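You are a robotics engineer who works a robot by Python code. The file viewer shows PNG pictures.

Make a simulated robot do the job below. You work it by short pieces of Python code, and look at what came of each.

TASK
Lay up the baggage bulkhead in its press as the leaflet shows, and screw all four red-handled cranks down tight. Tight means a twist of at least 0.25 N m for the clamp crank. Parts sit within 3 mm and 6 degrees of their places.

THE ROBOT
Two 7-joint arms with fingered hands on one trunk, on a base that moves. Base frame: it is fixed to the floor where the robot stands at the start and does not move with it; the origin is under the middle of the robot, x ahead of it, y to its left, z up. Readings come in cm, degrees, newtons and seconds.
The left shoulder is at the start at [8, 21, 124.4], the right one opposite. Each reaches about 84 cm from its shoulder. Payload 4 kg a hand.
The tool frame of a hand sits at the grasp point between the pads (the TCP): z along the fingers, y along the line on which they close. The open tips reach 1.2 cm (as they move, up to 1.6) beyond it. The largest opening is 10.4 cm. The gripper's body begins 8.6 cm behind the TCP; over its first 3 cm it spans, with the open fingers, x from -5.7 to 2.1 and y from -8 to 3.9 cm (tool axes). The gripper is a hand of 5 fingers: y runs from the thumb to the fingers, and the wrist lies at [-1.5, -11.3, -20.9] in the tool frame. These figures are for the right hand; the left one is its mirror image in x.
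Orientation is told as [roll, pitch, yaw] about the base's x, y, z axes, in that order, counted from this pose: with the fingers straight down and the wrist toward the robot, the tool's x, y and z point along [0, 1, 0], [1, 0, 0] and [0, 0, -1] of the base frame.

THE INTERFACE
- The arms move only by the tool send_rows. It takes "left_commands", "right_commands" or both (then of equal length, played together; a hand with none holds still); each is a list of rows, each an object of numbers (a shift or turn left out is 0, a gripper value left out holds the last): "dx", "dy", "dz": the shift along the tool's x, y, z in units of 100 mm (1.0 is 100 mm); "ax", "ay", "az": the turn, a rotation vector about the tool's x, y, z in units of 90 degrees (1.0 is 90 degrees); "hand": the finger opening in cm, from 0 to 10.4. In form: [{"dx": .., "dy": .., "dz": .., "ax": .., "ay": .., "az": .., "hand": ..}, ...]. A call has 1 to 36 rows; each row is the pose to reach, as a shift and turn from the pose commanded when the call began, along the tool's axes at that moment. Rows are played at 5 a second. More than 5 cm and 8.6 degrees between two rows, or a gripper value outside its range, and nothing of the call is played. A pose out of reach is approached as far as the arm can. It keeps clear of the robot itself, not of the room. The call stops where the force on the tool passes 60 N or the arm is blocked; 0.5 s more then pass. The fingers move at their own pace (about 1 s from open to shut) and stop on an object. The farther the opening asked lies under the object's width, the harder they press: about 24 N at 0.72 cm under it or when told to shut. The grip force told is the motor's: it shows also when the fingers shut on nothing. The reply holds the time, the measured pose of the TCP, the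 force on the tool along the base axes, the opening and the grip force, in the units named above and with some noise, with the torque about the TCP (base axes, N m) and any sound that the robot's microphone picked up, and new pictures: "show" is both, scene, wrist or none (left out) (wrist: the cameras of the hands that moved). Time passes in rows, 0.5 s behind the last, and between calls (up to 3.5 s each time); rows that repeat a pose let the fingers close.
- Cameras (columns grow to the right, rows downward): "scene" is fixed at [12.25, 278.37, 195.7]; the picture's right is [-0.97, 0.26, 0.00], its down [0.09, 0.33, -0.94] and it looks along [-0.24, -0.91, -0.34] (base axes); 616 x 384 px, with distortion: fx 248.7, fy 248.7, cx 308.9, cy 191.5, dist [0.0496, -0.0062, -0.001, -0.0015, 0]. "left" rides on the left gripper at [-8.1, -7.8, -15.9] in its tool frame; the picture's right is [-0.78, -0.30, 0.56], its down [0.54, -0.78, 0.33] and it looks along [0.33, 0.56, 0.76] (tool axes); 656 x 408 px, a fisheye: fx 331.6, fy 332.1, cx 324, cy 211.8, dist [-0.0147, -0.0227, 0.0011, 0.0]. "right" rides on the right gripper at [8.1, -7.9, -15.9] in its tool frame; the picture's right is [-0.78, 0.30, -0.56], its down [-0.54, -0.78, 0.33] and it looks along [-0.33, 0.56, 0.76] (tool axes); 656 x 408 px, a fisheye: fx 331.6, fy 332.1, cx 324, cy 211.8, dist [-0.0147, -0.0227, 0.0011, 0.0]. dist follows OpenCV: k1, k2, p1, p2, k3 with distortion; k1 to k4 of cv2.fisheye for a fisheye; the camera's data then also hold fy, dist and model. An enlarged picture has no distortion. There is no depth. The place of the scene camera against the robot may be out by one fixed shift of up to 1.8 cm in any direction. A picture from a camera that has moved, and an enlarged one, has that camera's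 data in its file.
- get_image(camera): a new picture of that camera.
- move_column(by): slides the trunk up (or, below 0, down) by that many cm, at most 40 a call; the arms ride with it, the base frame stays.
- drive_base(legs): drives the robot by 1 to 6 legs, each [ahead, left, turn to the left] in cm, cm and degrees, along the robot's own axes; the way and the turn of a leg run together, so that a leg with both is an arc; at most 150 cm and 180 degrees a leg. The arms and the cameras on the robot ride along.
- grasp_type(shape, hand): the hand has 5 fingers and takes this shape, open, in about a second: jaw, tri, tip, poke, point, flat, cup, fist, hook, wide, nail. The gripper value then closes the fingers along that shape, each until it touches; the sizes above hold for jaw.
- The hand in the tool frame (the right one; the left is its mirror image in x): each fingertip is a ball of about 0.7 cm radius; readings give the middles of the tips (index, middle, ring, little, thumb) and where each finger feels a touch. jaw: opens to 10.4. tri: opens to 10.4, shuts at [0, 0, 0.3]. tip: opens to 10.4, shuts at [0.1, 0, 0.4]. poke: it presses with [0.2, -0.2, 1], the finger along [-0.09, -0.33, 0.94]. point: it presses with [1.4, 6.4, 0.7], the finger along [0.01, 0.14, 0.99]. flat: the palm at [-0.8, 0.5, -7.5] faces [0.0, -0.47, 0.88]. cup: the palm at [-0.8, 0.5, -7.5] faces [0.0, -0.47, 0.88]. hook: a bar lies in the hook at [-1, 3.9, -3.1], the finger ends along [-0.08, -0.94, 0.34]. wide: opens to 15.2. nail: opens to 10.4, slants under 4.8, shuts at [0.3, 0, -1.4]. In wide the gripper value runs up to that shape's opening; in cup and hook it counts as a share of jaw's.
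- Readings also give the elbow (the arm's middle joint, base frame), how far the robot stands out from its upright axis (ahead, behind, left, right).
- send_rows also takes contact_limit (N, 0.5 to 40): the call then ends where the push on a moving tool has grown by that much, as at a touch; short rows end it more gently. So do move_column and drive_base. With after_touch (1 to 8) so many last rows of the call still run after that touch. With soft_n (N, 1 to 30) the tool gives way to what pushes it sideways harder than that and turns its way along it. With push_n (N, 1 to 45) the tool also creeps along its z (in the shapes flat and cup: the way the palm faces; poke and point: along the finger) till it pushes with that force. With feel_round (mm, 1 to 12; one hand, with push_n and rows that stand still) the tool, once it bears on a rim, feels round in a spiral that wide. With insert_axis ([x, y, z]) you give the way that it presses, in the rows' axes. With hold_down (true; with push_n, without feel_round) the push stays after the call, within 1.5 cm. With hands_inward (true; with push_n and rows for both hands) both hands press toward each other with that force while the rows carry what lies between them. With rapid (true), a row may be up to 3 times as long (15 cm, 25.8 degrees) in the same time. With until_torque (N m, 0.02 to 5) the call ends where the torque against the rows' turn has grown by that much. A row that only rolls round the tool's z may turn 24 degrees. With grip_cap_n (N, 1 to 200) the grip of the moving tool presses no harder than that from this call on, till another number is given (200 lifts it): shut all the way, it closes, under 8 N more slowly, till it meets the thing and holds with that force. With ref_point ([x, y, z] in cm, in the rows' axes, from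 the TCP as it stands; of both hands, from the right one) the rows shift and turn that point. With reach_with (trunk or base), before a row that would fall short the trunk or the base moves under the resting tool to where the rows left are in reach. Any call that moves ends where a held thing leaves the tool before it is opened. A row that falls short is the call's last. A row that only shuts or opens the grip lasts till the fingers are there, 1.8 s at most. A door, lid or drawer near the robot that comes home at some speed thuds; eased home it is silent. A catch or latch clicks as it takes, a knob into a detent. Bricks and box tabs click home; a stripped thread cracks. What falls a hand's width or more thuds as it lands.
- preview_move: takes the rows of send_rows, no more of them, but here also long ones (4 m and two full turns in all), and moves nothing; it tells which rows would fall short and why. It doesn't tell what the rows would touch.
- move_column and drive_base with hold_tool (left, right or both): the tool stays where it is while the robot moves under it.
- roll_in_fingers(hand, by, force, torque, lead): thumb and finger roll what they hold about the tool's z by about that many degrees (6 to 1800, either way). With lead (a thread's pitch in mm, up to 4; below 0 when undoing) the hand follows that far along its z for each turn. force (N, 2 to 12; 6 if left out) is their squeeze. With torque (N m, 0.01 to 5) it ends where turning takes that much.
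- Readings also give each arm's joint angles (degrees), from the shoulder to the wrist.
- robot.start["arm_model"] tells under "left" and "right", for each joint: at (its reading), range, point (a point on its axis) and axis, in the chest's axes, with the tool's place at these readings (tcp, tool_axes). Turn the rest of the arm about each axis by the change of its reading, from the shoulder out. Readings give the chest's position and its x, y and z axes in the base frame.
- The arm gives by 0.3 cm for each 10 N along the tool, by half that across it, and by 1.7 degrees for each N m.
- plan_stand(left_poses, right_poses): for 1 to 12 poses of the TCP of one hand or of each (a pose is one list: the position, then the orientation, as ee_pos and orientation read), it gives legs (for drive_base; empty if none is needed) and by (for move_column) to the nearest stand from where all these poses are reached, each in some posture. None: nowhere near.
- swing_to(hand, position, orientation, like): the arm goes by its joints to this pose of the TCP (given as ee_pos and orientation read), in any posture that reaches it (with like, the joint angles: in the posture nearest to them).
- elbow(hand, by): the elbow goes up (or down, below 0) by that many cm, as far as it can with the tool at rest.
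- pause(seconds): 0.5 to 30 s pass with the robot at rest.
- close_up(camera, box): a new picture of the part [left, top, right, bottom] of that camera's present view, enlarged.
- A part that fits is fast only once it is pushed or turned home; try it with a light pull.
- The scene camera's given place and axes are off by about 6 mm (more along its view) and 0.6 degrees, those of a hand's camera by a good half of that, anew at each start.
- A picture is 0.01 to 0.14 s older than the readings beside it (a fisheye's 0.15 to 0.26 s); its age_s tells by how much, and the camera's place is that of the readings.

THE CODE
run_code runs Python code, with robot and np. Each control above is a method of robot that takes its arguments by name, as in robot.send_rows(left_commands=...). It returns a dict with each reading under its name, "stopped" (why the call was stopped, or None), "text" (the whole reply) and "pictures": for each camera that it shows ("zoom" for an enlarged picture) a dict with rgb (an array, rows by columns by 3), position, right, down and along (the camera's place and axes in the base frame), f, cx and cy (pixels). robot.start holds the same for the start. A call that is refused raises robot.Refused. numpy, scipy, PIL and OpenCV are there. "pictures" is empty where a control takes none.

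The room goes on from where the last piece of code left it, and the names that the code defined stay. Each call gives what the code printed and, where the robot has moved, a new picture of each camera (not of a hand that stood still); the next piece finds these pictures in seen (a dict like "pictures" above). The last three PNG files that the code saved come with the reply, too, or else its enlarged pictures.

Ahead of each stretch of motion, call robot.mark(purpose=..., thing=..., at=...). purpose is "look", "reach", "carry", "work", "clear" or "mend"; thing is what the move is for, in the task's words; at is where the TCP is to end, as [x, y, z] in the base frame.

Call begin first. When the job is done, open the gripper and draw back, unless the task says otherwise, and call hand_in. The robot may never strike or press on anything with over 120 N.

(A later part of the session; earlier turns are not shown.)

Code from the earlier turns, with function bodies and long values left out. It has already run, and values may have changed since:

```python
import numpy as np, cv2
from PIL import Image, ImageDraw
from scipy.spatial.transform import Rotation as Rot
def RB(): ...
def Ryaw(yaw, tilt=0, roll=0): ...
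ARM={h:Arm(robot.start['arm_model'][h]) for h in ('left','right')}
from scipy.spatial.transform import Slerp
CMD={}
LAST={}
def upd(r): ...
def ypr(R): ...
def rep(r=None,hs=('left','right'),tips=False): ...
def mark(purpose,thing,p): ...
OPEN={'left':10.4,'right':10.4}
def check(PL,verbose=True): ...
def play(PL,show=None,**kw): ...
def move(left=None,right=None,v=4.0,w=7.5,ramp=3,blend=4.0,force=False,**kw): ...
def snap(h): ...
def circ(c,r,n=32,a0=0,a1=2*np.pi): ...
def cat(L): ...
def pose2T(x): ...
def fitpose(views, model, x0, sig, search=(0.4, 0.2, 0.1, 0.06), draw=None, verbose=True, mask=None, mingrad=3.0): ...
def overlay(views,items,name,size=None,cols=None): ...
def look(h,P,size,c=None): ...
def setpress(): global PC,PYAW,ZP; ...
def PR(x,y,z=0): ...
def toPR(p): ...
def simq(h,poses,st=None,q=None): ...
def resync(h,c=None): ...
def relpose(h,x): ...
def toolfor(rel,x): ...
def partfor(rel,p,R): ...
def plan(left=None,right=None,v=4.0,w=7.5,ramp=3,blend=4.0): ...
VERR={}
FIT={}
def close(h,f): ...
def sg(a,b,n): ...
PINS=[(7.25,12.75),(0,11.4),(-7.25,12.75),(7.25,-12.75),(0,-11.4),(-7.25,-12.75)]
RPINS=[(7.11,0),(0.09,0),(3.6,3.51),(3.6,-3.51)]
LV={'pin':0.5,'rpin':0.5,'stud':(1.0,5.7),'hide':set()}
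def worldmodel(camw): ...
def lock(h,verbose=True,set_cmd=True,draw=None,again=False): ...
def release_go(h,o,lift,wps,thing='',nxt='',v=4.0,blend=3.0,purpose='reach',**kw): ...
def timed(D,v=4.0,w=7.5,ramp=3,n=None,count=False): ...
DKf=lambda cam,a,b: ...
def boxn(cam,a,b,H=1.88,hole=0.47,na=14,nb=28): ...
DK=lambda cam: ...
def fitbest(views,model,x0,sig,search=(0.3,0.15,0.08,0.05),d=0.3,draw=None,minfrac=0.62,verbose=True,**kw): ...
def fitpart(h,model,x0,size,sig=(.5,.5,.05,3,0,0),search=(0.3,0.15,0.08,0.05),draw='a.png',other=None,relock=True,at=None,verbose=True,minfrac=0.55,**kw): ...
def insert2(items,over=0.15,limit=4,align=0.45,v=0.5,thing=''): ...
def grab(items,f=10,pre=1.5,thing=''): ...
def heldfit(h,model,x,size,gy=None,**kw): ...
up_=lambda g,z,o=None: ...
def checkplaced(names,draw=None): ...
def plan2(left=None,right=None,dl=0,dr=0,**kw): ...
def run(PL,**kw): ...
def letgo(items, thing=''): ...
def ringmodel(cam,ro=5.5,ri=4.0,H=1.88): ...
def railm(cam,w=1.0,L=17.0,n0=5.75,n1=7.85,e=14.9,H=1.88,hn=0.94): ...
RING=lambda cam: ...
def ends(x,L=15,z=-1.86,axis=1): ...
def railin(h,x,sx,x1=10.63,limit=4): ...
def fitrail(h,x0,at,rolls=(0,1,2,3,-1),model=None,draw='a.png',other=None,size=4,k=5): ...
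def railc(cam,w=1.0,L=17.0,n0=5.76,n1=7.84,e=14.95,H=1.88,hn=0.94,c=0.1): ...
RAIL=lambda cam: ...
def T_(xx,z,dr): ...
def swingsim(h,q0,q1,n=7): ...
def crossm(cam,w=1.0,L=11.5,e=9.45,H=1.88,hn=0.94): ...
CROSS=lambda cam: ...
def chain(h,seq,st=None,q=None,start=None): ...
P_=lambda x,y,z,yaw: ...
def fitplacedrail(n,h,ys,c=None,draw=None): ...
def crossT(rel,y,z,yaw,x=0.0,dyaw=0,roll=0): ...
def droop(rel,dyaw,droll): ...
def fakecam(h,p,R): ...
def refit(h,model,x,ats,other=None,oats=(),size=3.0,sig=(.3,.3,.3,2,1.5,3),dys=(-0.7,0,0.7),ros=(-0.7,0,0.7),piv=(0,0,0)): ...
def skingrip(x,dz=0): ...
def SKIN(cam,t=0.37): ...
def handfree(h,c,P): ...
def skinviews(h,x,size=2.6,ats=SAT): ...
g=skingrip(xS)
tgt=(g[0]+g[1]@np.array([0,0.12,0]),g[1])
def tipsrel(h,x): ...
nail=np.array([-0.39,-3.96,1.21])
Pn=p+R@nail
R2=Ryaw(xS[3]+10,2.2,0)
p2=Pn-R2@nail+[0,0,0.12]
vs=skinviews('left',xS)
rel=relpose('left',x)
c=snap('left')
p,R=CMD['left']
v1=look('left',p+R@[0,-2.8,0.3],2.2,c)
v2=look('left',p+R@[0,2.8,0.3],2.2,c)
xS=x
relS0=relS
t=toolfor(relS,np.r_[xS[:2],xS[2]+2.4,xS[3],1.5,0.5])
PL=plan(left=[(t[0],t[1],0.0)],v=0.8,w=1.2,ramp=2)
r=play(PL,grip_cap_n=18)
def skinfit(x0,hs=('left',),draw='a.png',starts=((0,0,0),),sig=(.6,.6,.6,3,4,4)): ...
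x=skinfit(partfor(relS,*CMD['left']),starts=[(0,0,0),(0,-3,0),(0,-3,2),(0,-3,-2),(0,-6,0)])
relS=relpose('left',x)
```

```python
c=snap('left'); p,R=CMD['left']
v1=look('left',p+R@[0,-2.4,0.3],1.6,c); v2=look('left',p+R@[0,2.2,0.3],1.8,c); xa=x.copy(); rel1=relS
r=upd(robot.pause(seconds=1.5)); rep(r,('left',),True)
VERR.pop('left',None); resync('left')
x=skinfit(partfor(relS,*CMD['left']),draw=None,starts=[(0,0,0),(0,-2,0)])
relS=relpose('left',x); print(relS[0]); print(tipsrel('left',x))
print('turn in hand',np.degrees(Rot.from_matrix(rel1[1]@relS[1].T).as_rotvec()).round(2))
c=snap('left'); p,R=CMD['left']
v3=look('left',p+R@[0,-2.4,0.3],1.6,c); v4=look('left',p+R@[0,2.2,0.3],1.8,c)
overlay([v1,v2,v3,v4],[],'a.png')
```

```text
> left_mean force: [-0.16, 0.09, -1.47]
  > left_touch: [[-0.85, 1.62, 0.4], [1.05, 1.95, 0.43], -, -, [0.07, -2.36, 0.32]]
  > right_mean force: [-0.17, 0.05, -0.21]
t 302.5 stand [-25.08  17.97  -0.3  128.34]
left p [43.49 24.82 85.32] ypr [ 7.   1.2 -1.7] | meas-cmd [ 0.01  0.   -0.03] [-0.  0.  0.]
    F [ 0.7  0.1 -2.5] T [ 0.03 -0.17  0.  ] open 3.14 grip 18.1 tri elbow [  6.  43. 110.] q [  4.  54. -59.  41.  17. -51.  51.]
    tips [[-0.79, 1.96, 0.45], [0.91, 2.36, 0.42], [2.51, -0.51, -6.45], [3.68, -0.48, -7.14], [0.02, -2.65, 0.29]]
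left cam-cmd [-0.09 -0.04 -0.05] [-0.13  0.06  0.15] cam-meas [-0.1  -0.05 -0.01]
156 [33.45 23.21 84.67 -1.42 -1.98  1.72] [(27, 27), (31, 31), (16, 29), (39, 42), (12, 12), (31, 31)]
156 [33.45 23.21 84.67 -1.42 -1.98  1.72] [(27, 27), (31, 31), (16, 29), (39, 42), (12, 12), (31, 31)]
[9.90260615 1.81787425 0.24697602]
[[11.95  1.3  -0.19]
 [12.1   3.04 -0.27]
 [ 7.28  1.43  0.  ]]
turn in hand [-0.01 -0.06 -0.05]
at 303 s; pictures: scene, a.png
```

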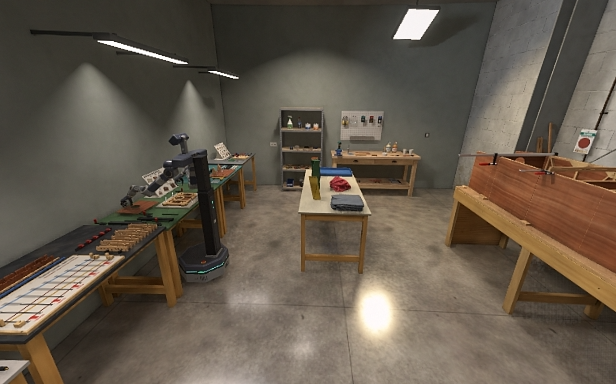

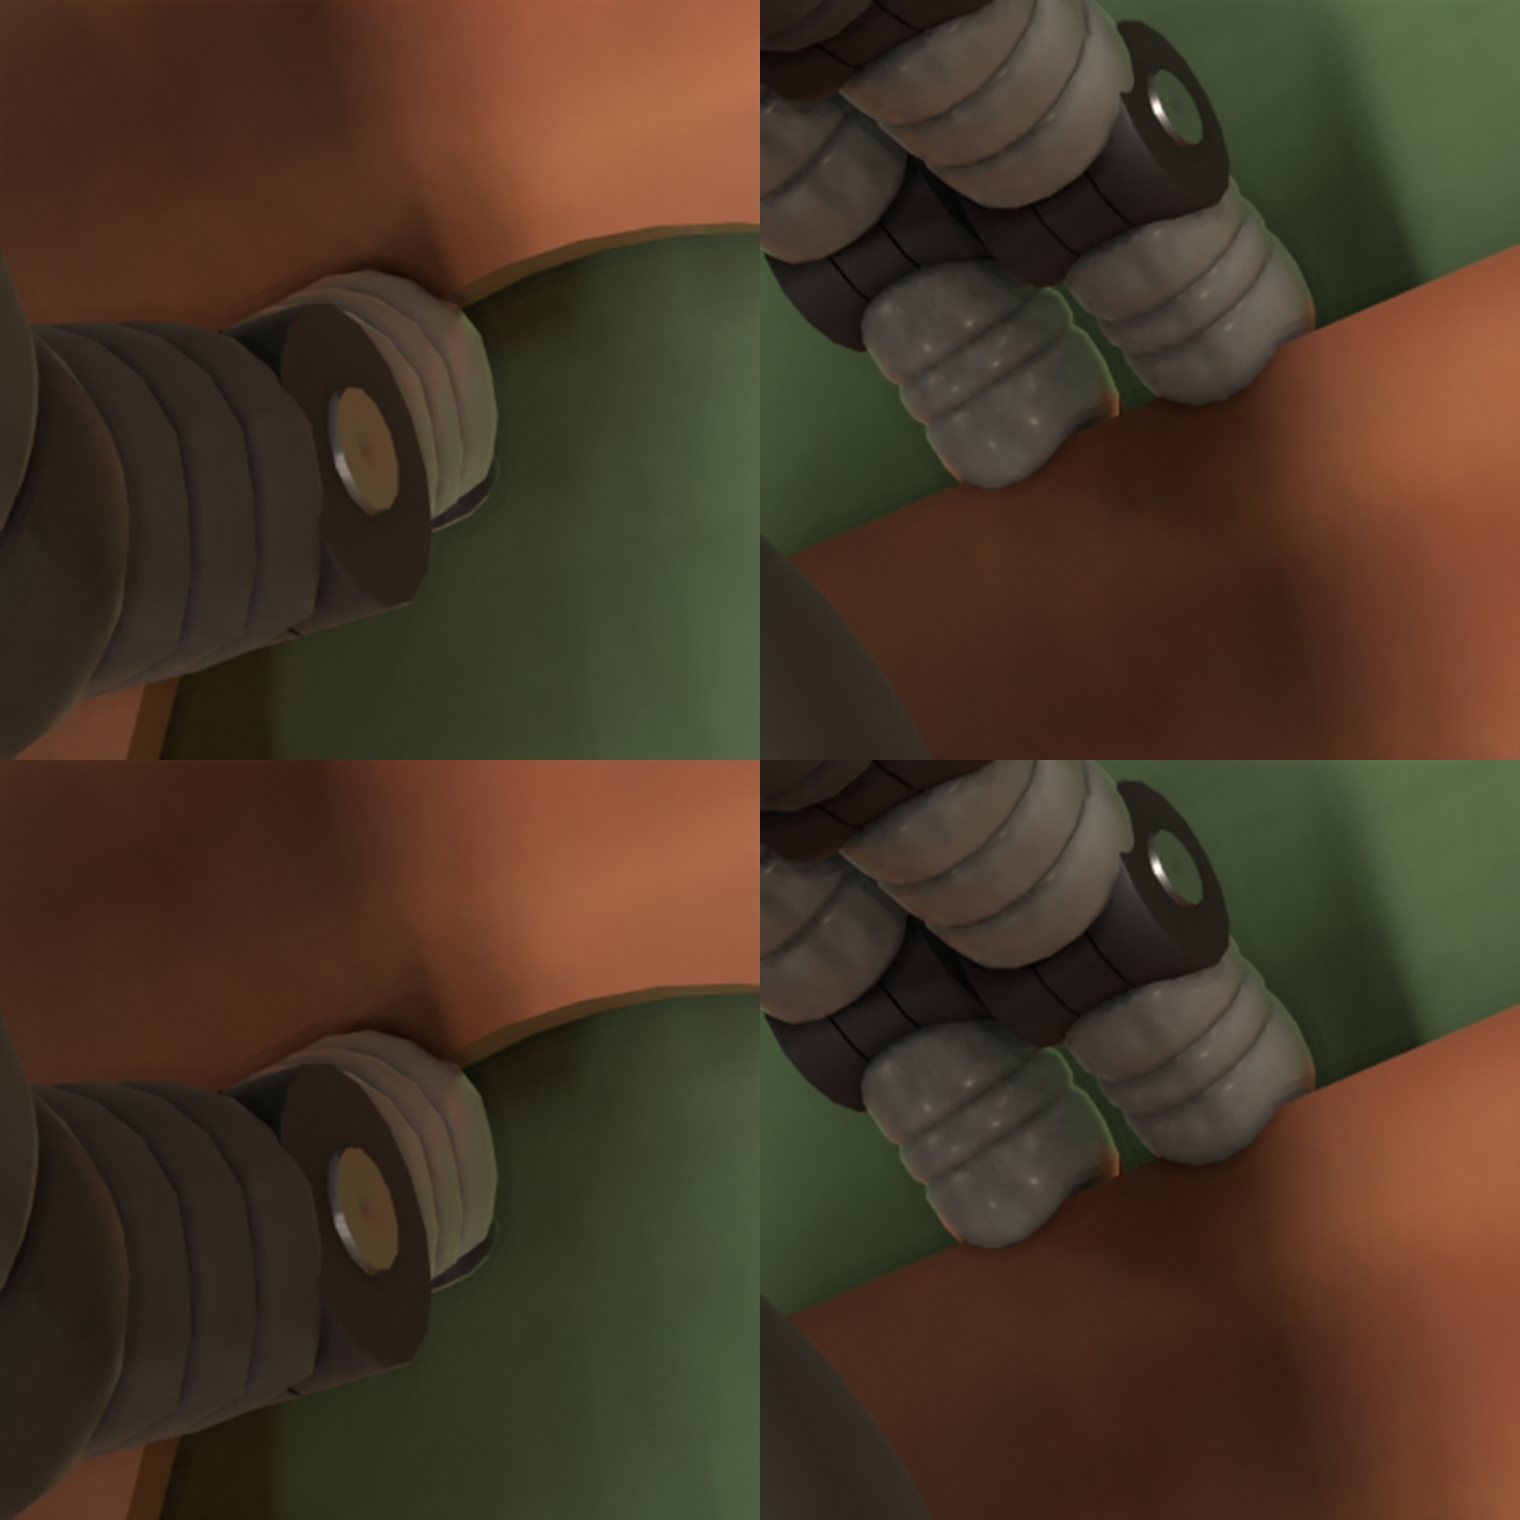

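```python
def skinT(z,x=0,y=0,dyaw=0,pitch=0,roll=0):
    p,R=toolfor(relS,np.r_[PR(x,y,z),PYAW+dyaw,pitch,roll]); return (p,R,0.0)
t0=toolfor(relS,np.r_[x[0]-0.5,x[1]-0.3,92.6,x[3],0,0])
wps=[(t0[0],t0[1],0.0),skinT(8.8),skinT(5.2)]
PL=plan(left=wps,v=2.8,w=2,ramp=4,blend=2.5); print(len(PL['left']),check(PL))
s=simq('left',PL['left']); print(np.round(s[::3],0)); print(np.round(s[-1],0)); print(ypr(wps[-1][1]))
for q in PL['left']:
    xx=partfor(relS,q[0],q[1]); print(np.round(xx,1),end=' ')
print(np.degrees(ARM['left'].lo) if hasattr(ARM['left'],'lo') else vars(ARM['left']).keys())
```

```text
23 True
[[   7.   42.  110.   39.    0.    4.   54.  -59.   41.   18.  -52.   50.]
 [   7.   43.  111.   49.    0.    7.   57.  -57.   51.   21.  -62.   48.]
 [   5.   43.  109.   42.    0.    7.   51.  -60.   67.   15.  -73.   58.]
 [   4.   42.  107.   32.    0.    4.   47.  -64.   77.   10.  -83.   67.]
 [   3.   39.  106.   24.    0.   -4.   44.  -66.   83.    6.  -91.   77.]
 [   3.   36.  106.   16.    0.  -15.   43.  -66.   85.    3.  -99.   86.]
 [   2.   32.  106.   13.    0.  -26.   43.  -66.   82.    3. -102.   95.]
 [   1.   32.  105.   16.    0.  -26.   41.  -67.   79.    1.  -99.   97.]]
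[  1.  32. 105.  16.   0. -26.  41. -67.  79.   1. -99.  97.]
[ 8.33 -1.05 -3.18]
[33.4 23.2 85.4 -1.4 -1.8  1.6] [33.3 23.1 86.8 -1.4 -1.4  1.2] [33.2 23.  89.  -1.4 -0.9  0.8] [32.6 22.7 91.7 -1.4 -0.2  0.2] [30.6 21.2 92.6 -1.3  0.   0. ] [28.3 19.6 92.6 -1.2  0.   0. ] [26.1 18.1 92.6 -1.2  0.   0. ] [23.8 16.5 92.6 -1.1  0.   0. ] [21.6 14.9 92.6 -1.   0.   0. ] [19.3 13.3 92.6 -0.9  0.   0. ] [17.1 11.7 92.6 -0.8  0.   0. ] [14.8 10.1 92.6 -0.7  0.   0. ] [12.6  8.6 92.6 -0.7  0.   0. ] [10.3  7.  92.6 -0.6  0.   0. ] [ 8.1  5.4 92.6 -0.5  0.   0. ] [ 5.8  3.8 92.6 -0.4  0.   0. ] [ 3.6  2.2 92.6 -0.3  0.   0. ] [ 1.3  0.6 92.5 -0.2  0.   0. ] [-0.  -0.3 91.4 -0.2  0.   0. ] [-0.1 -0.4 90.1 -0.2  0.   0. ] [-0.1 -0.4 89.4 -0.2  0.   0. ] [-0.1 -0.4 89.  -0.2  0.   0. ] [-0.1 -0.4 89.  -0.2  0.   0. ] dict_keys(['q0', 'rng', 'p', 'a', 'tcp', 'R'])
at 303 s; pictures: scene
```

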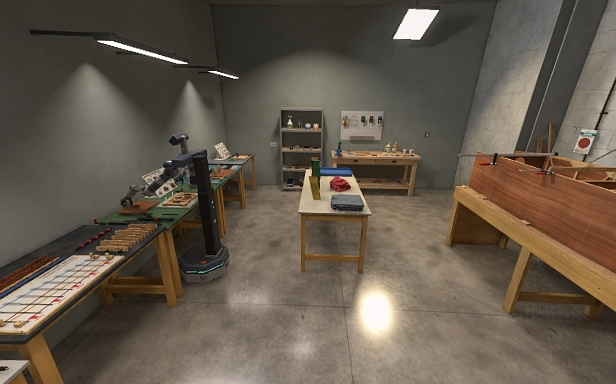

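```python
mark('carry','top skin',skinT(2.68)[0])
r=play(PL); rep(r,('left',),True)
for k_ in PINS+RPINS: LV[k_]=2.4
VERR.pop('left',None); resync('left')
cl=snap('left'); cr=snap('right')
Image.fromarray(np.vstack([cl['rgb'],cr['rgb']])).resize((1312,1632),Image.BICUBIC).save('b.png')
```

```text
> left_touch: [[-0.79, 1.52, 0.44], [1.09, 1.86, 0.35], -, -, [0.08, -2.22, 0.27]]
  > left joints allow a turn about the tool's z of: [240.0, -100.0]
t 307.3 stand [-25.08  17.97  -0.3  128.29]
left p [ 9.75  1.4  89.28] ypr [ 8.2 -1.1 -3.1] | meas-cmd [-0.03 -0.02  0.08] [ 0.1  0.1 -0.1]
    F [-0.   0.1 -1.7] T [ 0.02 -0.13  0.  ] open 3.1 grip 17.8 tri elbow [  1.  32. 105.] q [-26.  41. -67.  80.   1. -99.  96.]
    tips [[-0.87, 2.18, 0.37], [0.91, 2.36, 0.42], [2.47, -0.34, -6.46], [3.68, -0.48, -7.14], [0.02, -2.65, 0.29]]
left cam-cmd [-0.02 -0.04  0.  ] [ 0.03  0.03 -0.2 ] cam-meas [ 0.02 -0.02 -0.08]
at 307 s; pictures: scene, left, b.png
```

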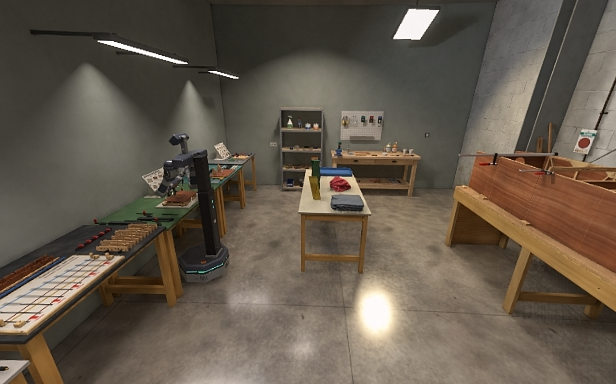

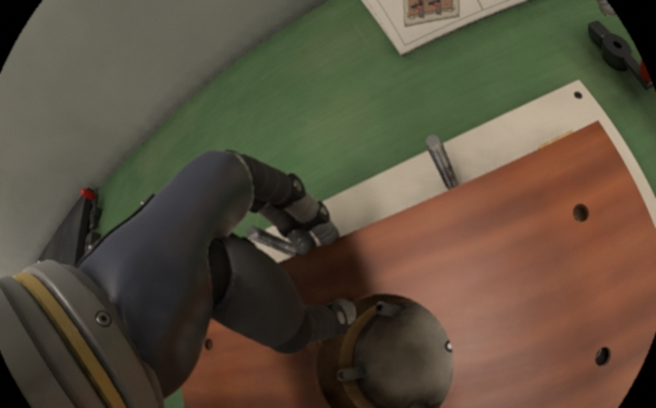

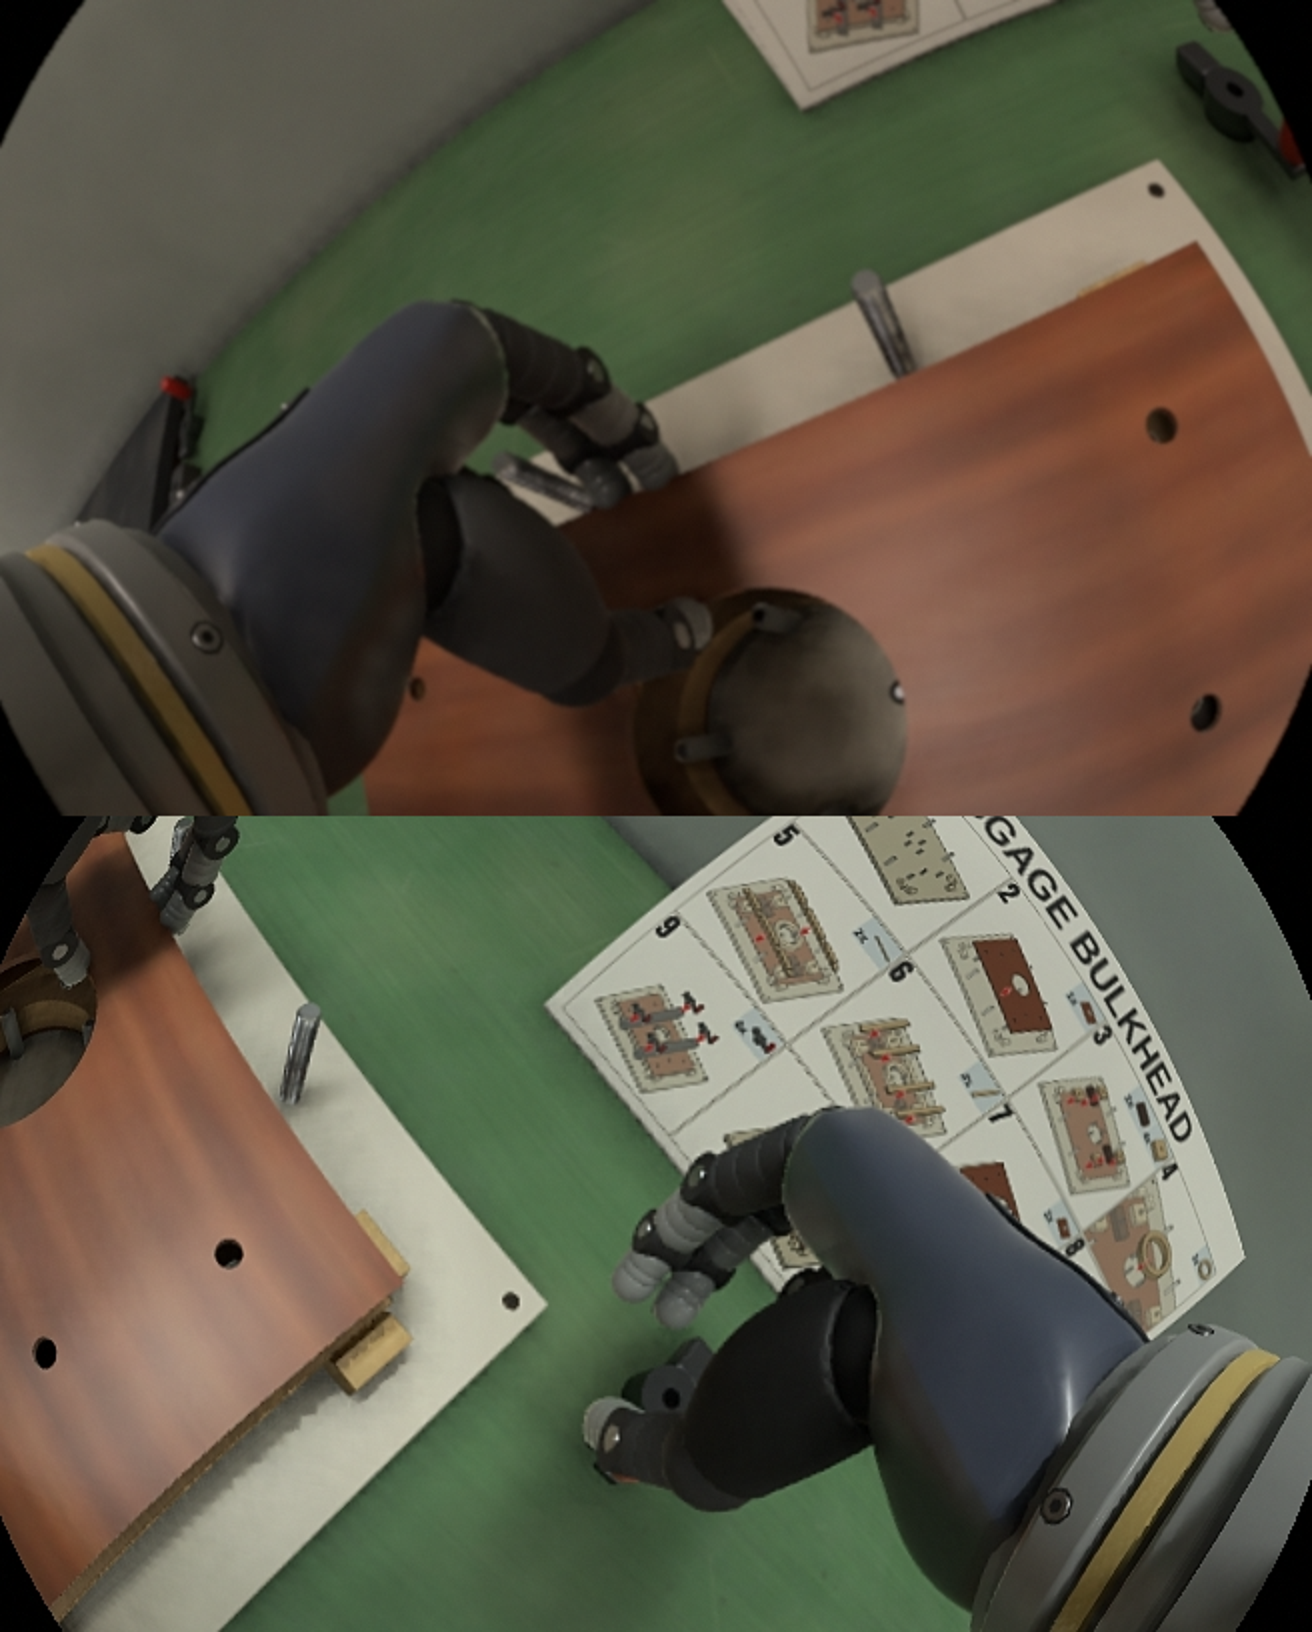

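```python
_wm0=worldmodel
OCC=[]   # list of functions (cam,P)->bool hidden
def worldmodel(camw):
    P,T=_wm0(camw); ok=np.ones(len(P),bool)
    for f_ in OCC: ok&=~f_(camw,P)
    return P[ok],T[ok]
def skinocc(xs,m=0.25):
    q,Q=pose2T(xs)
    def f(cam,P):
        c=Q.T@(cam-q); L=(P-q)@Q; t=c[2]/(c[2]-L[:,2]); X=c+(L-c)*t[:,None]
        return (L[:,2]<0.03)&(np.abs(X[:,0])<11.5+m)&(np.abs(X[:,1])<17+m)&(np.hypot(X[:,0]-3.6,X[:,1])>4-m)
    return f
xp=partfor(relS,*CMD['left']); OCC[:]=[skinocc(xp,0.4)]
lock('left',again=True,draw='c.png')
print(np.round(partfor(relS,*CMD['left']),2))
def holes(x,z=0):
    q,Q=pose2T(x); return [ (toPR(q+Q@np.array([*p,z]))-[*p,0]).round(2).tolist() for p in PINS]
xl=skinfit(partfor(relS,*CMD['left']),('left',),draw=None); print(holes(xl))
xr=skinfit(xl,('right',),draw=None); print(holes(xr))
x=skinfit(xl,('left','right'),draw='a.png'); print(holes(x))
print('turn in hand',np.degrees(Rot.from_matrix(relS[1]@relpose('left',xl)[1].T).as_rotvec()).round(2))
```

```text
lock left [(30, 30), (10, 23), (12, 12), (12, 12)] err [-0.02 -0.07 -0.02 -0.1   0.02 -0.12]
   actual-cmd [-0.06  0.07  0.15] [ 0.05 -0.02  0.05]
[-0.2  -0.32 89.11 -0.32  0.01  0.09]
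140 [-0.17 -0.22 88.94 -0.83 -0.81  0.2 ] [(26, 27), (26, 31), (16, 28), (32, 44), (11, 11), (29, 30)]
[[0.09, 0.07, 5.33], [0.08, 0.15, 5.22], [0.09, 0.23, 5.12], [-0.2, 0.07, 5.24], [-0.18, 0.15, 5.14], [-0.2, 0.24, 5.04]]
104 [-0.2  -0.32 89.14 -0.88 -0.69  0.29] [(17, 19), (16, 19), (37, 51), (18, 18), (16, 16)]
[[0.07, -0.03, 5.54], [0.06, 0.05, 5.45], [0.08, 0.14, 5.36], [-0.24, -0.03, 5.41], [-0.22, 0.06, 5.33], [-0.23, 0.15, 5.23]]
183 [-0.18 -0.22 88.95 -0.82 -0.76  0.2 ] [(26, 27), (25, 29), (16, 29), (34, 44), (11, 11), (31, 32), (8, 18), (3, 20), (21, 51), (0, 19), (8, 16)]
[[0.09, 0.07, 5.34], [0.07, 0.15, 5.23], [0.09, 0.24, 5.14], [-0.2, 0.07, 5.25], [-0.18, 0.16, 5.16], [-0.2, 0.24, 5.05]]
turn in hand [ 0.11 -0.82 -0.5 ]
at 307 s; pictures: c.png, a.png
```

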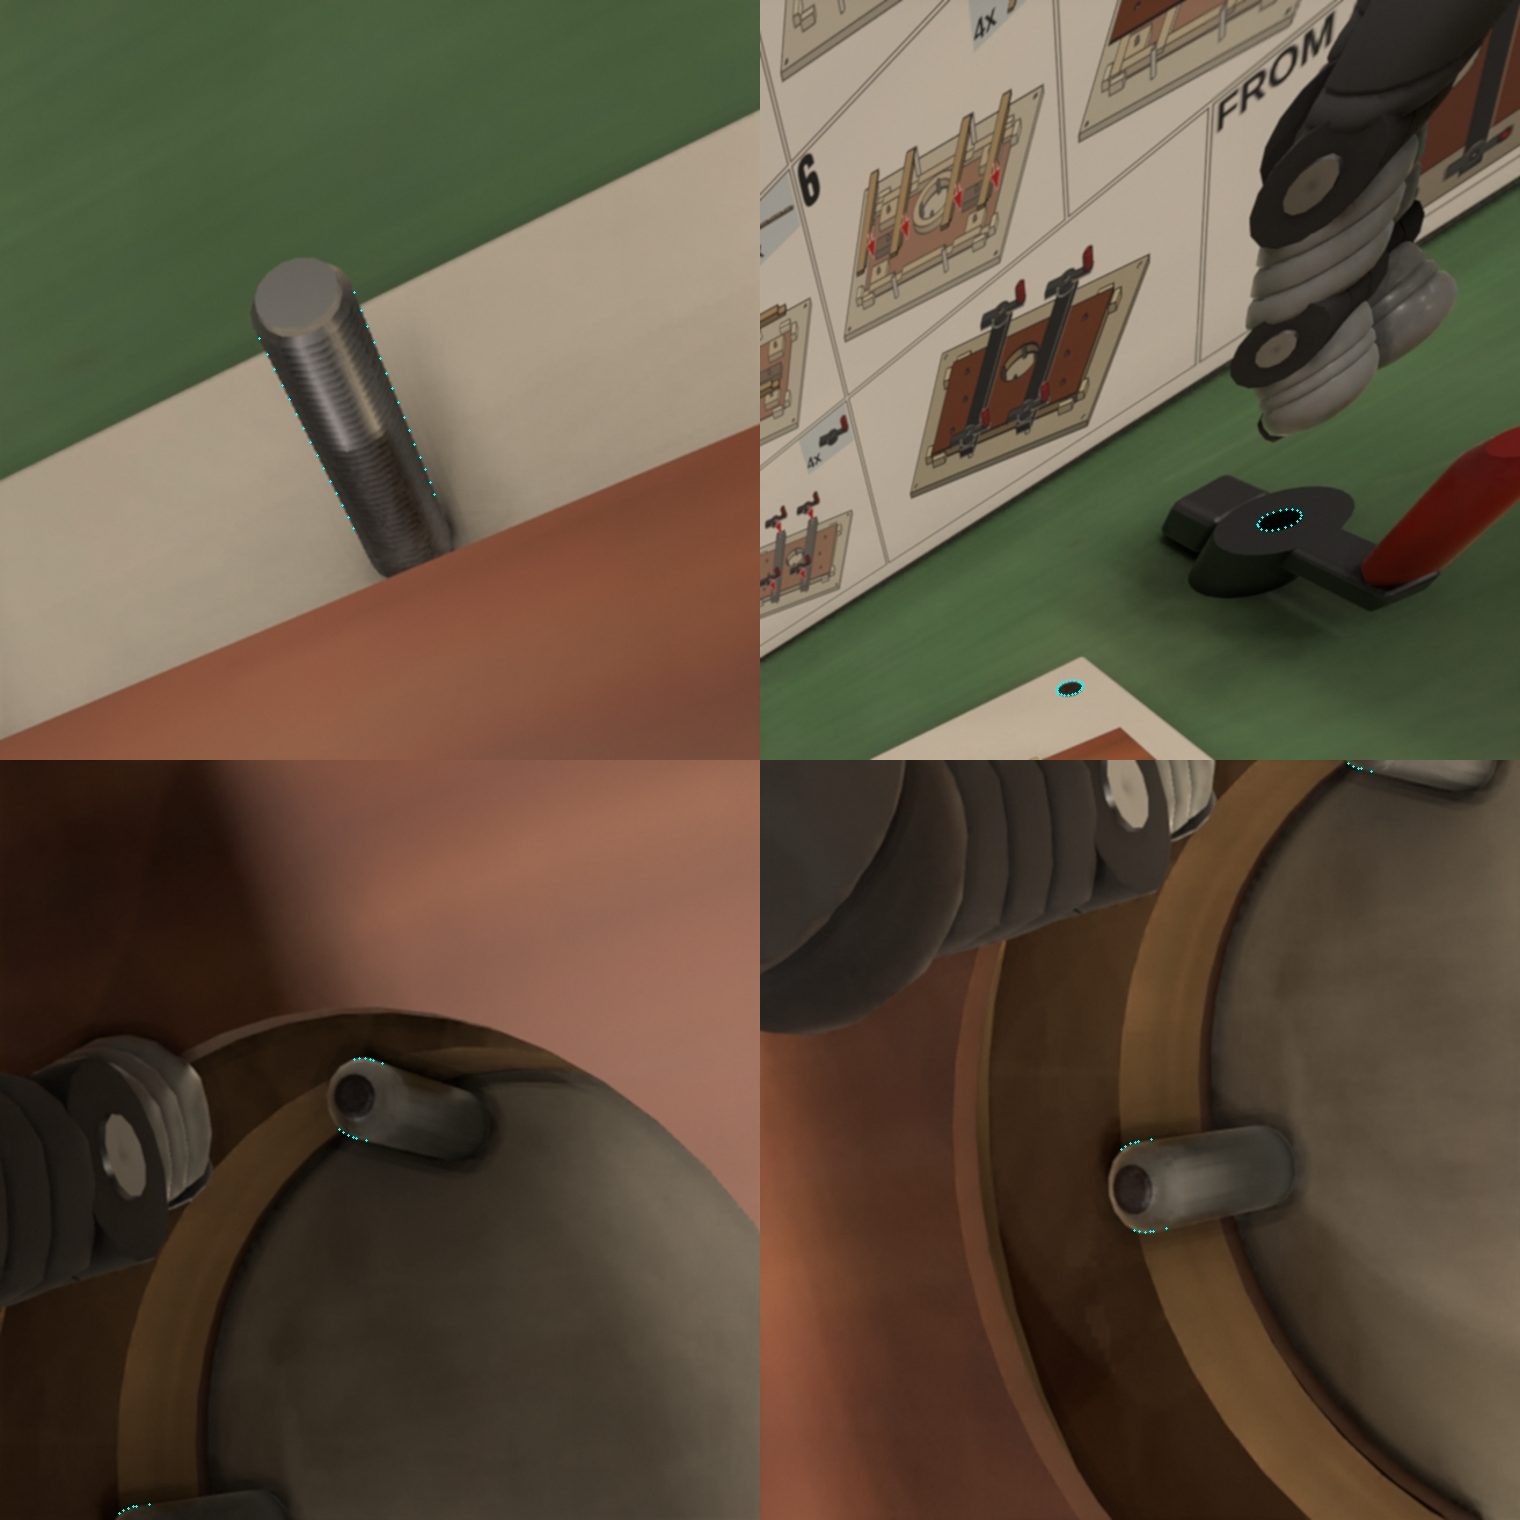

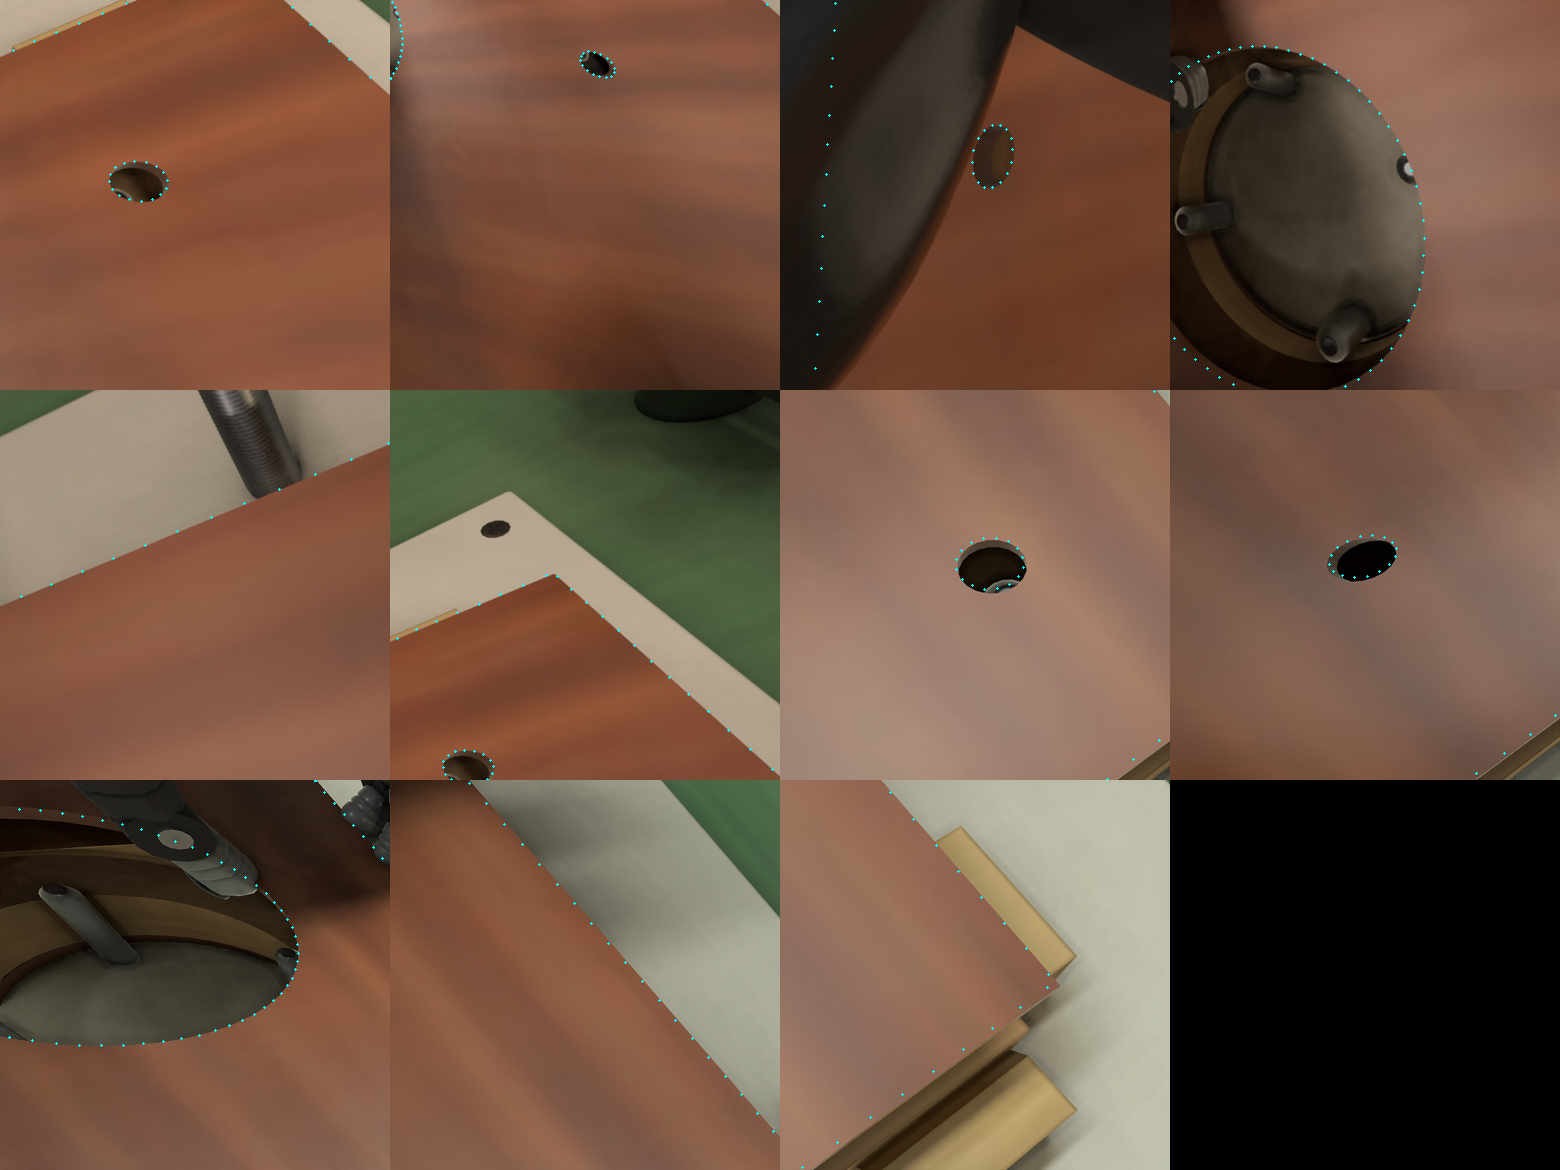

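```python
xa=(xl+xr)/2; relS=relpose('left',xa)
move(left=[skinT(4.15,pitch=-0.3)],v=0.4,w=0.4,ramp=2,contact_limit=4)
VERR.pop('left',None); resync('left')
xp=partfor(relS,*CMD['left']); OCC[:]=[skinocc(xp,0.3)]
lock('left',again=True)
xl=skinfit(partfor(relS,*CMD['left']),('left',),draw=None); print(holes(xl))
xr=skinfit(xl,('right',),draw=None); print(holes(xr))
cl=snap('left'); cr=snap('right')
vs=[look('left',PR(7.25,-12.75,3.8),1.2,cl),look('left',PR(0,-11.4,3.8),1.2,cl),look('right',PR(7.25,-12.75,3.8),1.2,cr),look('right',PR(0,-11.4,3.8),1.2,cr)]
overlay(vs,[(SKIN,xl),(SKIN,xr),(lambda cam:cat([circ([*p,3.5],0.17,12) for p in PINS]),np.r_[PR(0,0,0),PYAW,0,0])],'a.png')
```

```text
> left_touch: [[-0.86, 1.63, 0.42], [0.95, 2.0, 0.39], -, -, [-0.03, -2.15, 0.22]]
  > left joints allow a turn about the tool's z of: [230.0, -100.0]
t 308.7 stand [-25.08  17.97  -0.3  128.34]
left p [ 9.93  1.29 88.01] ypr [ 9.3 -1.7 -3.4] | meas-cmd [ 0.17 -0.17 -0.12] [-0.2  0.1  0.4]
    F [ 1.  -0.2 -1.6] T [ 0.   -0.15  0.04] open 3.06 grip 18.1 tri elbow [  1.  32. 105.] q [-26.  40. -67.  79.   1. -98.  98.]
left cam-cmd [ 0.01 -0.05 -0.02] [-0.19  0.27  0.31] cam-meas [-0.16  0.13  0.1 ]
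lock left [(30, 30), (31, 32), (11, 12), (6, 9), (7, 7), (9, 10)] err [ 0.12 -0.15 -0.07  0.03  0.11  0.06]
   actual-cmd [-0.02  0.06 -0.07] [ 0.08 -0.19  0.04]
148 [-0.11 -0.4  87.69  0.36 -0.47 -0.16] [(26, 26), (29, 30), (16, 29), (33, 44), (12, 12), (32, 32)]
[[-0.11, 0.04, 3.96], [-0.1, -0.03, 3.9], [-0.11, -0.09, 3.84], [0.13, 0.04, 4.03], [0.12, -0.02, 3.97], [0.13, -0.09, 3.91]]
107 [-0.14 -0.51 87.82  0.31 -0.24 -0.02] [(16, 17), (17, 20), (41, 53), (17, 17), (16, 16)]
[[-0.13, -0.07, 4.09], [-0.11, -0.13, 4.06], [-0.13, -0.19, 4.03], [0.09, -0.07, 4.1], [0.08, -0.13, 4.07], [0.09, -0.19, 4.04]]
at 309 s; pictures: scene, left, a.png
```

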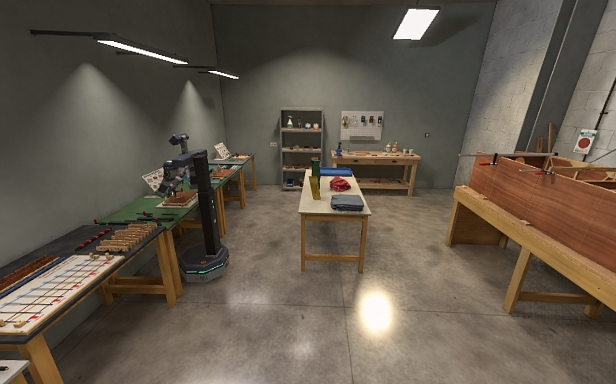

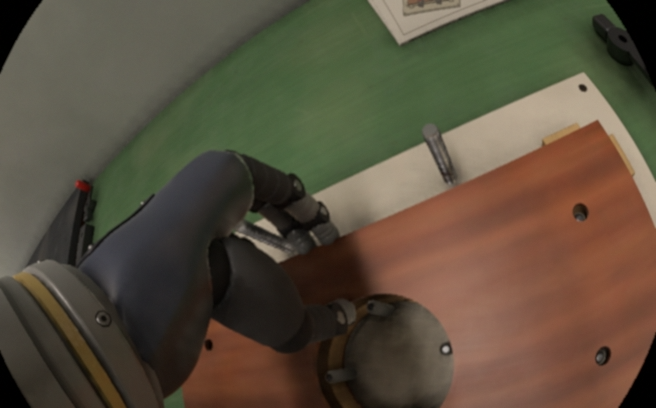

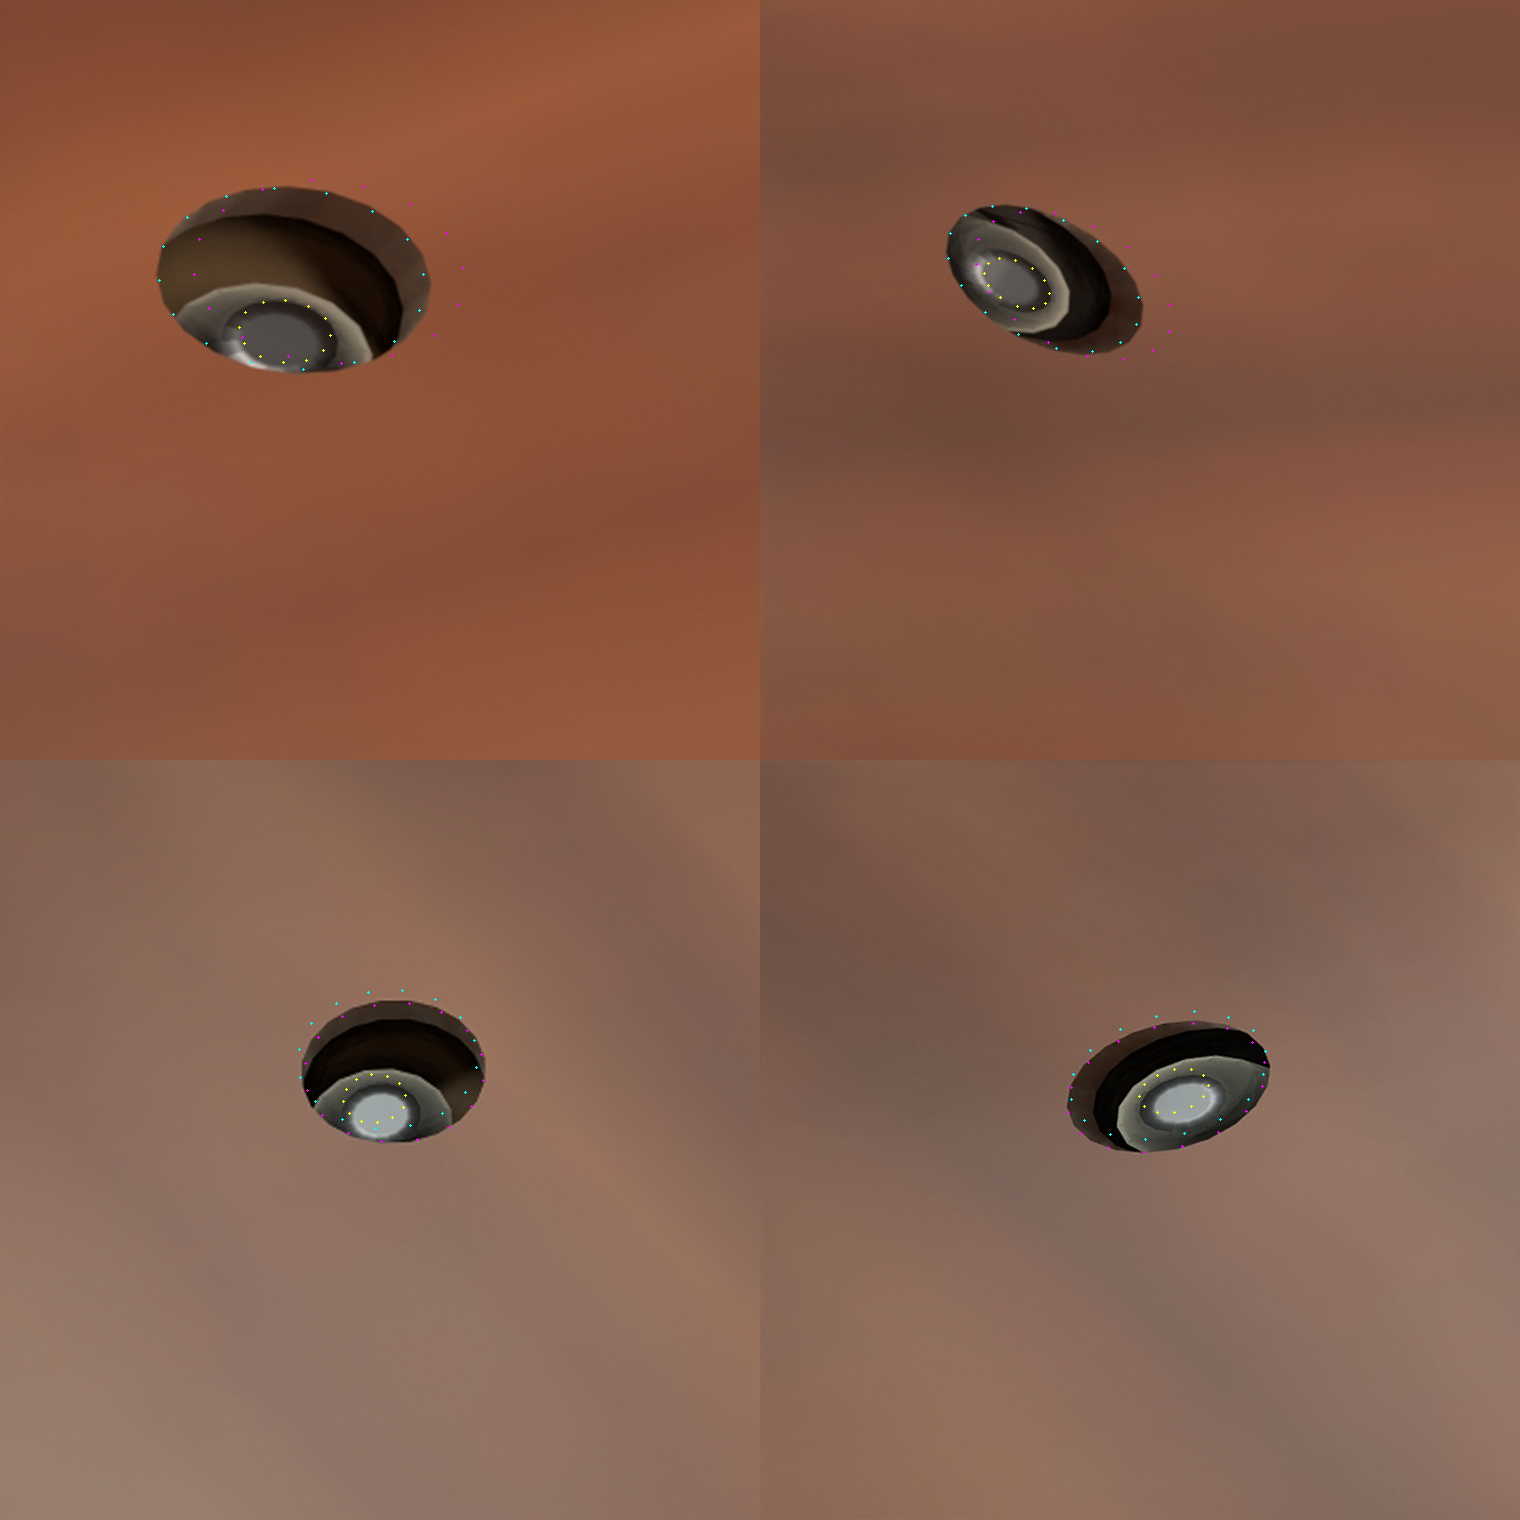

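```python
relS=relpose('left',xl)
move(left=[skinT(3.8,dyaw=0.1,pitch=-0.3),skinT(2.6,dyaw=0.05,pitch=-0.2)],v=0.25,w=0.3,ramp=2,blend=0.05,contact_limit=5)
VERR.pop('left',None); resync('left')
xp=np.r_[PR(0,0,2.68),PYAW,0,0]; OCC[:]=[skinocc(xp,0.3)]
for k_ in PINS: LV[k_]=2.75
lock('left',again=True)
xl=skinfit(partfor(relS,*CMD['left']),('left',),draw=None,starts=[(0,0,0),(0,2,0),(0,0,1.5),(0,0,-1.5)]); print(holes(xl))
xr=skinfit(xl,('right',),draw=None); print(holes(xr))
cl=snap('left'); cr=snap('right')
vs=[look('left',PR(7.25,-12.75,3),3,cl),look('left',PR(4,0,3),4.5,cl),look('right',PR(10,-16,2.5),3,cr),look('right',PR(-2,-16,2.5),3,cr)]
overlay(vs,[],'a.png')
```

```text
> left_touch: [[-0.78, 1.61, 0.37], [1.03, 1.9, 0.43], -, -, [-0.01, -2.29, 0.42]]
  > left joints allow a turn about the tool's z of: [210.0, -100.0]
t 310.9 stand [-25.08  17.97  -0.3  128.33]
left p [ 9.85  1.41 86.81] ypr [ 8.6 -1.9 -3.3] | meas-cmd [ 0.09 -0.01  0.15] [-0.1  0.  -0.1]
    F [-0.2  0.7  0.8] T [-0.   -0.06 -0.06] open 3.06 grip 18.2 tri elbow [  0.  32. 104.] q [-26.  39. -68.  77.   1. -96.  98.]
left cam-cmd [ 0.06 -0.    0.05] [-0.05  0.07 -0.1 ] cam-meas [-0.04  0.   -0.1 ]
lock left [(40, 47), (30, 30), (7, 12), (12, 12), (11, 12), (12, 12)] err [ 0.1  -0.01  0.    0.    0.04 -0.07]
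   actual-cmd [-0.03 -0.02  0.05] [-0.01 -0.09 -0.05]
140 [-0.09 -0.42 86.45  0.09 -0.24 -0.11] [(27, 27), (24, 30), (12, 29), (35, 44), (12, 12), (30, 32)]
140 [-0.09 -0.42 86.45  0.09 -0.24 -0.11] [(27, 27), (24, 30), (12, 29), (35, 44), (12, 12), (30, 32)]
[[-0.03, -0.02, 2.7], [-0.03, -0.05, 2.67], [-0.03, -0.08, 2.64], [0.08, -0.02, 2.75], [0.08, -0.05, 2.71], [0.08, -0.08, 2.68]]
102 [-0.11 -0.55 86.55  0.09 -0.18 -0.06] [(14, 17), (16, 21), (39, 55), (17, 17), (16, 16)]
[[-0.04, -0.14, 2.81], [-0.04, -0.17, 2.79], [-0.04, -0.21, 2.76], [0.07, -0.14, 2.84], [0.07, -0.17, 2.81], [0.07, -0.21, 2.79]]
at 311 s; pictures: scene, left, a.png
```

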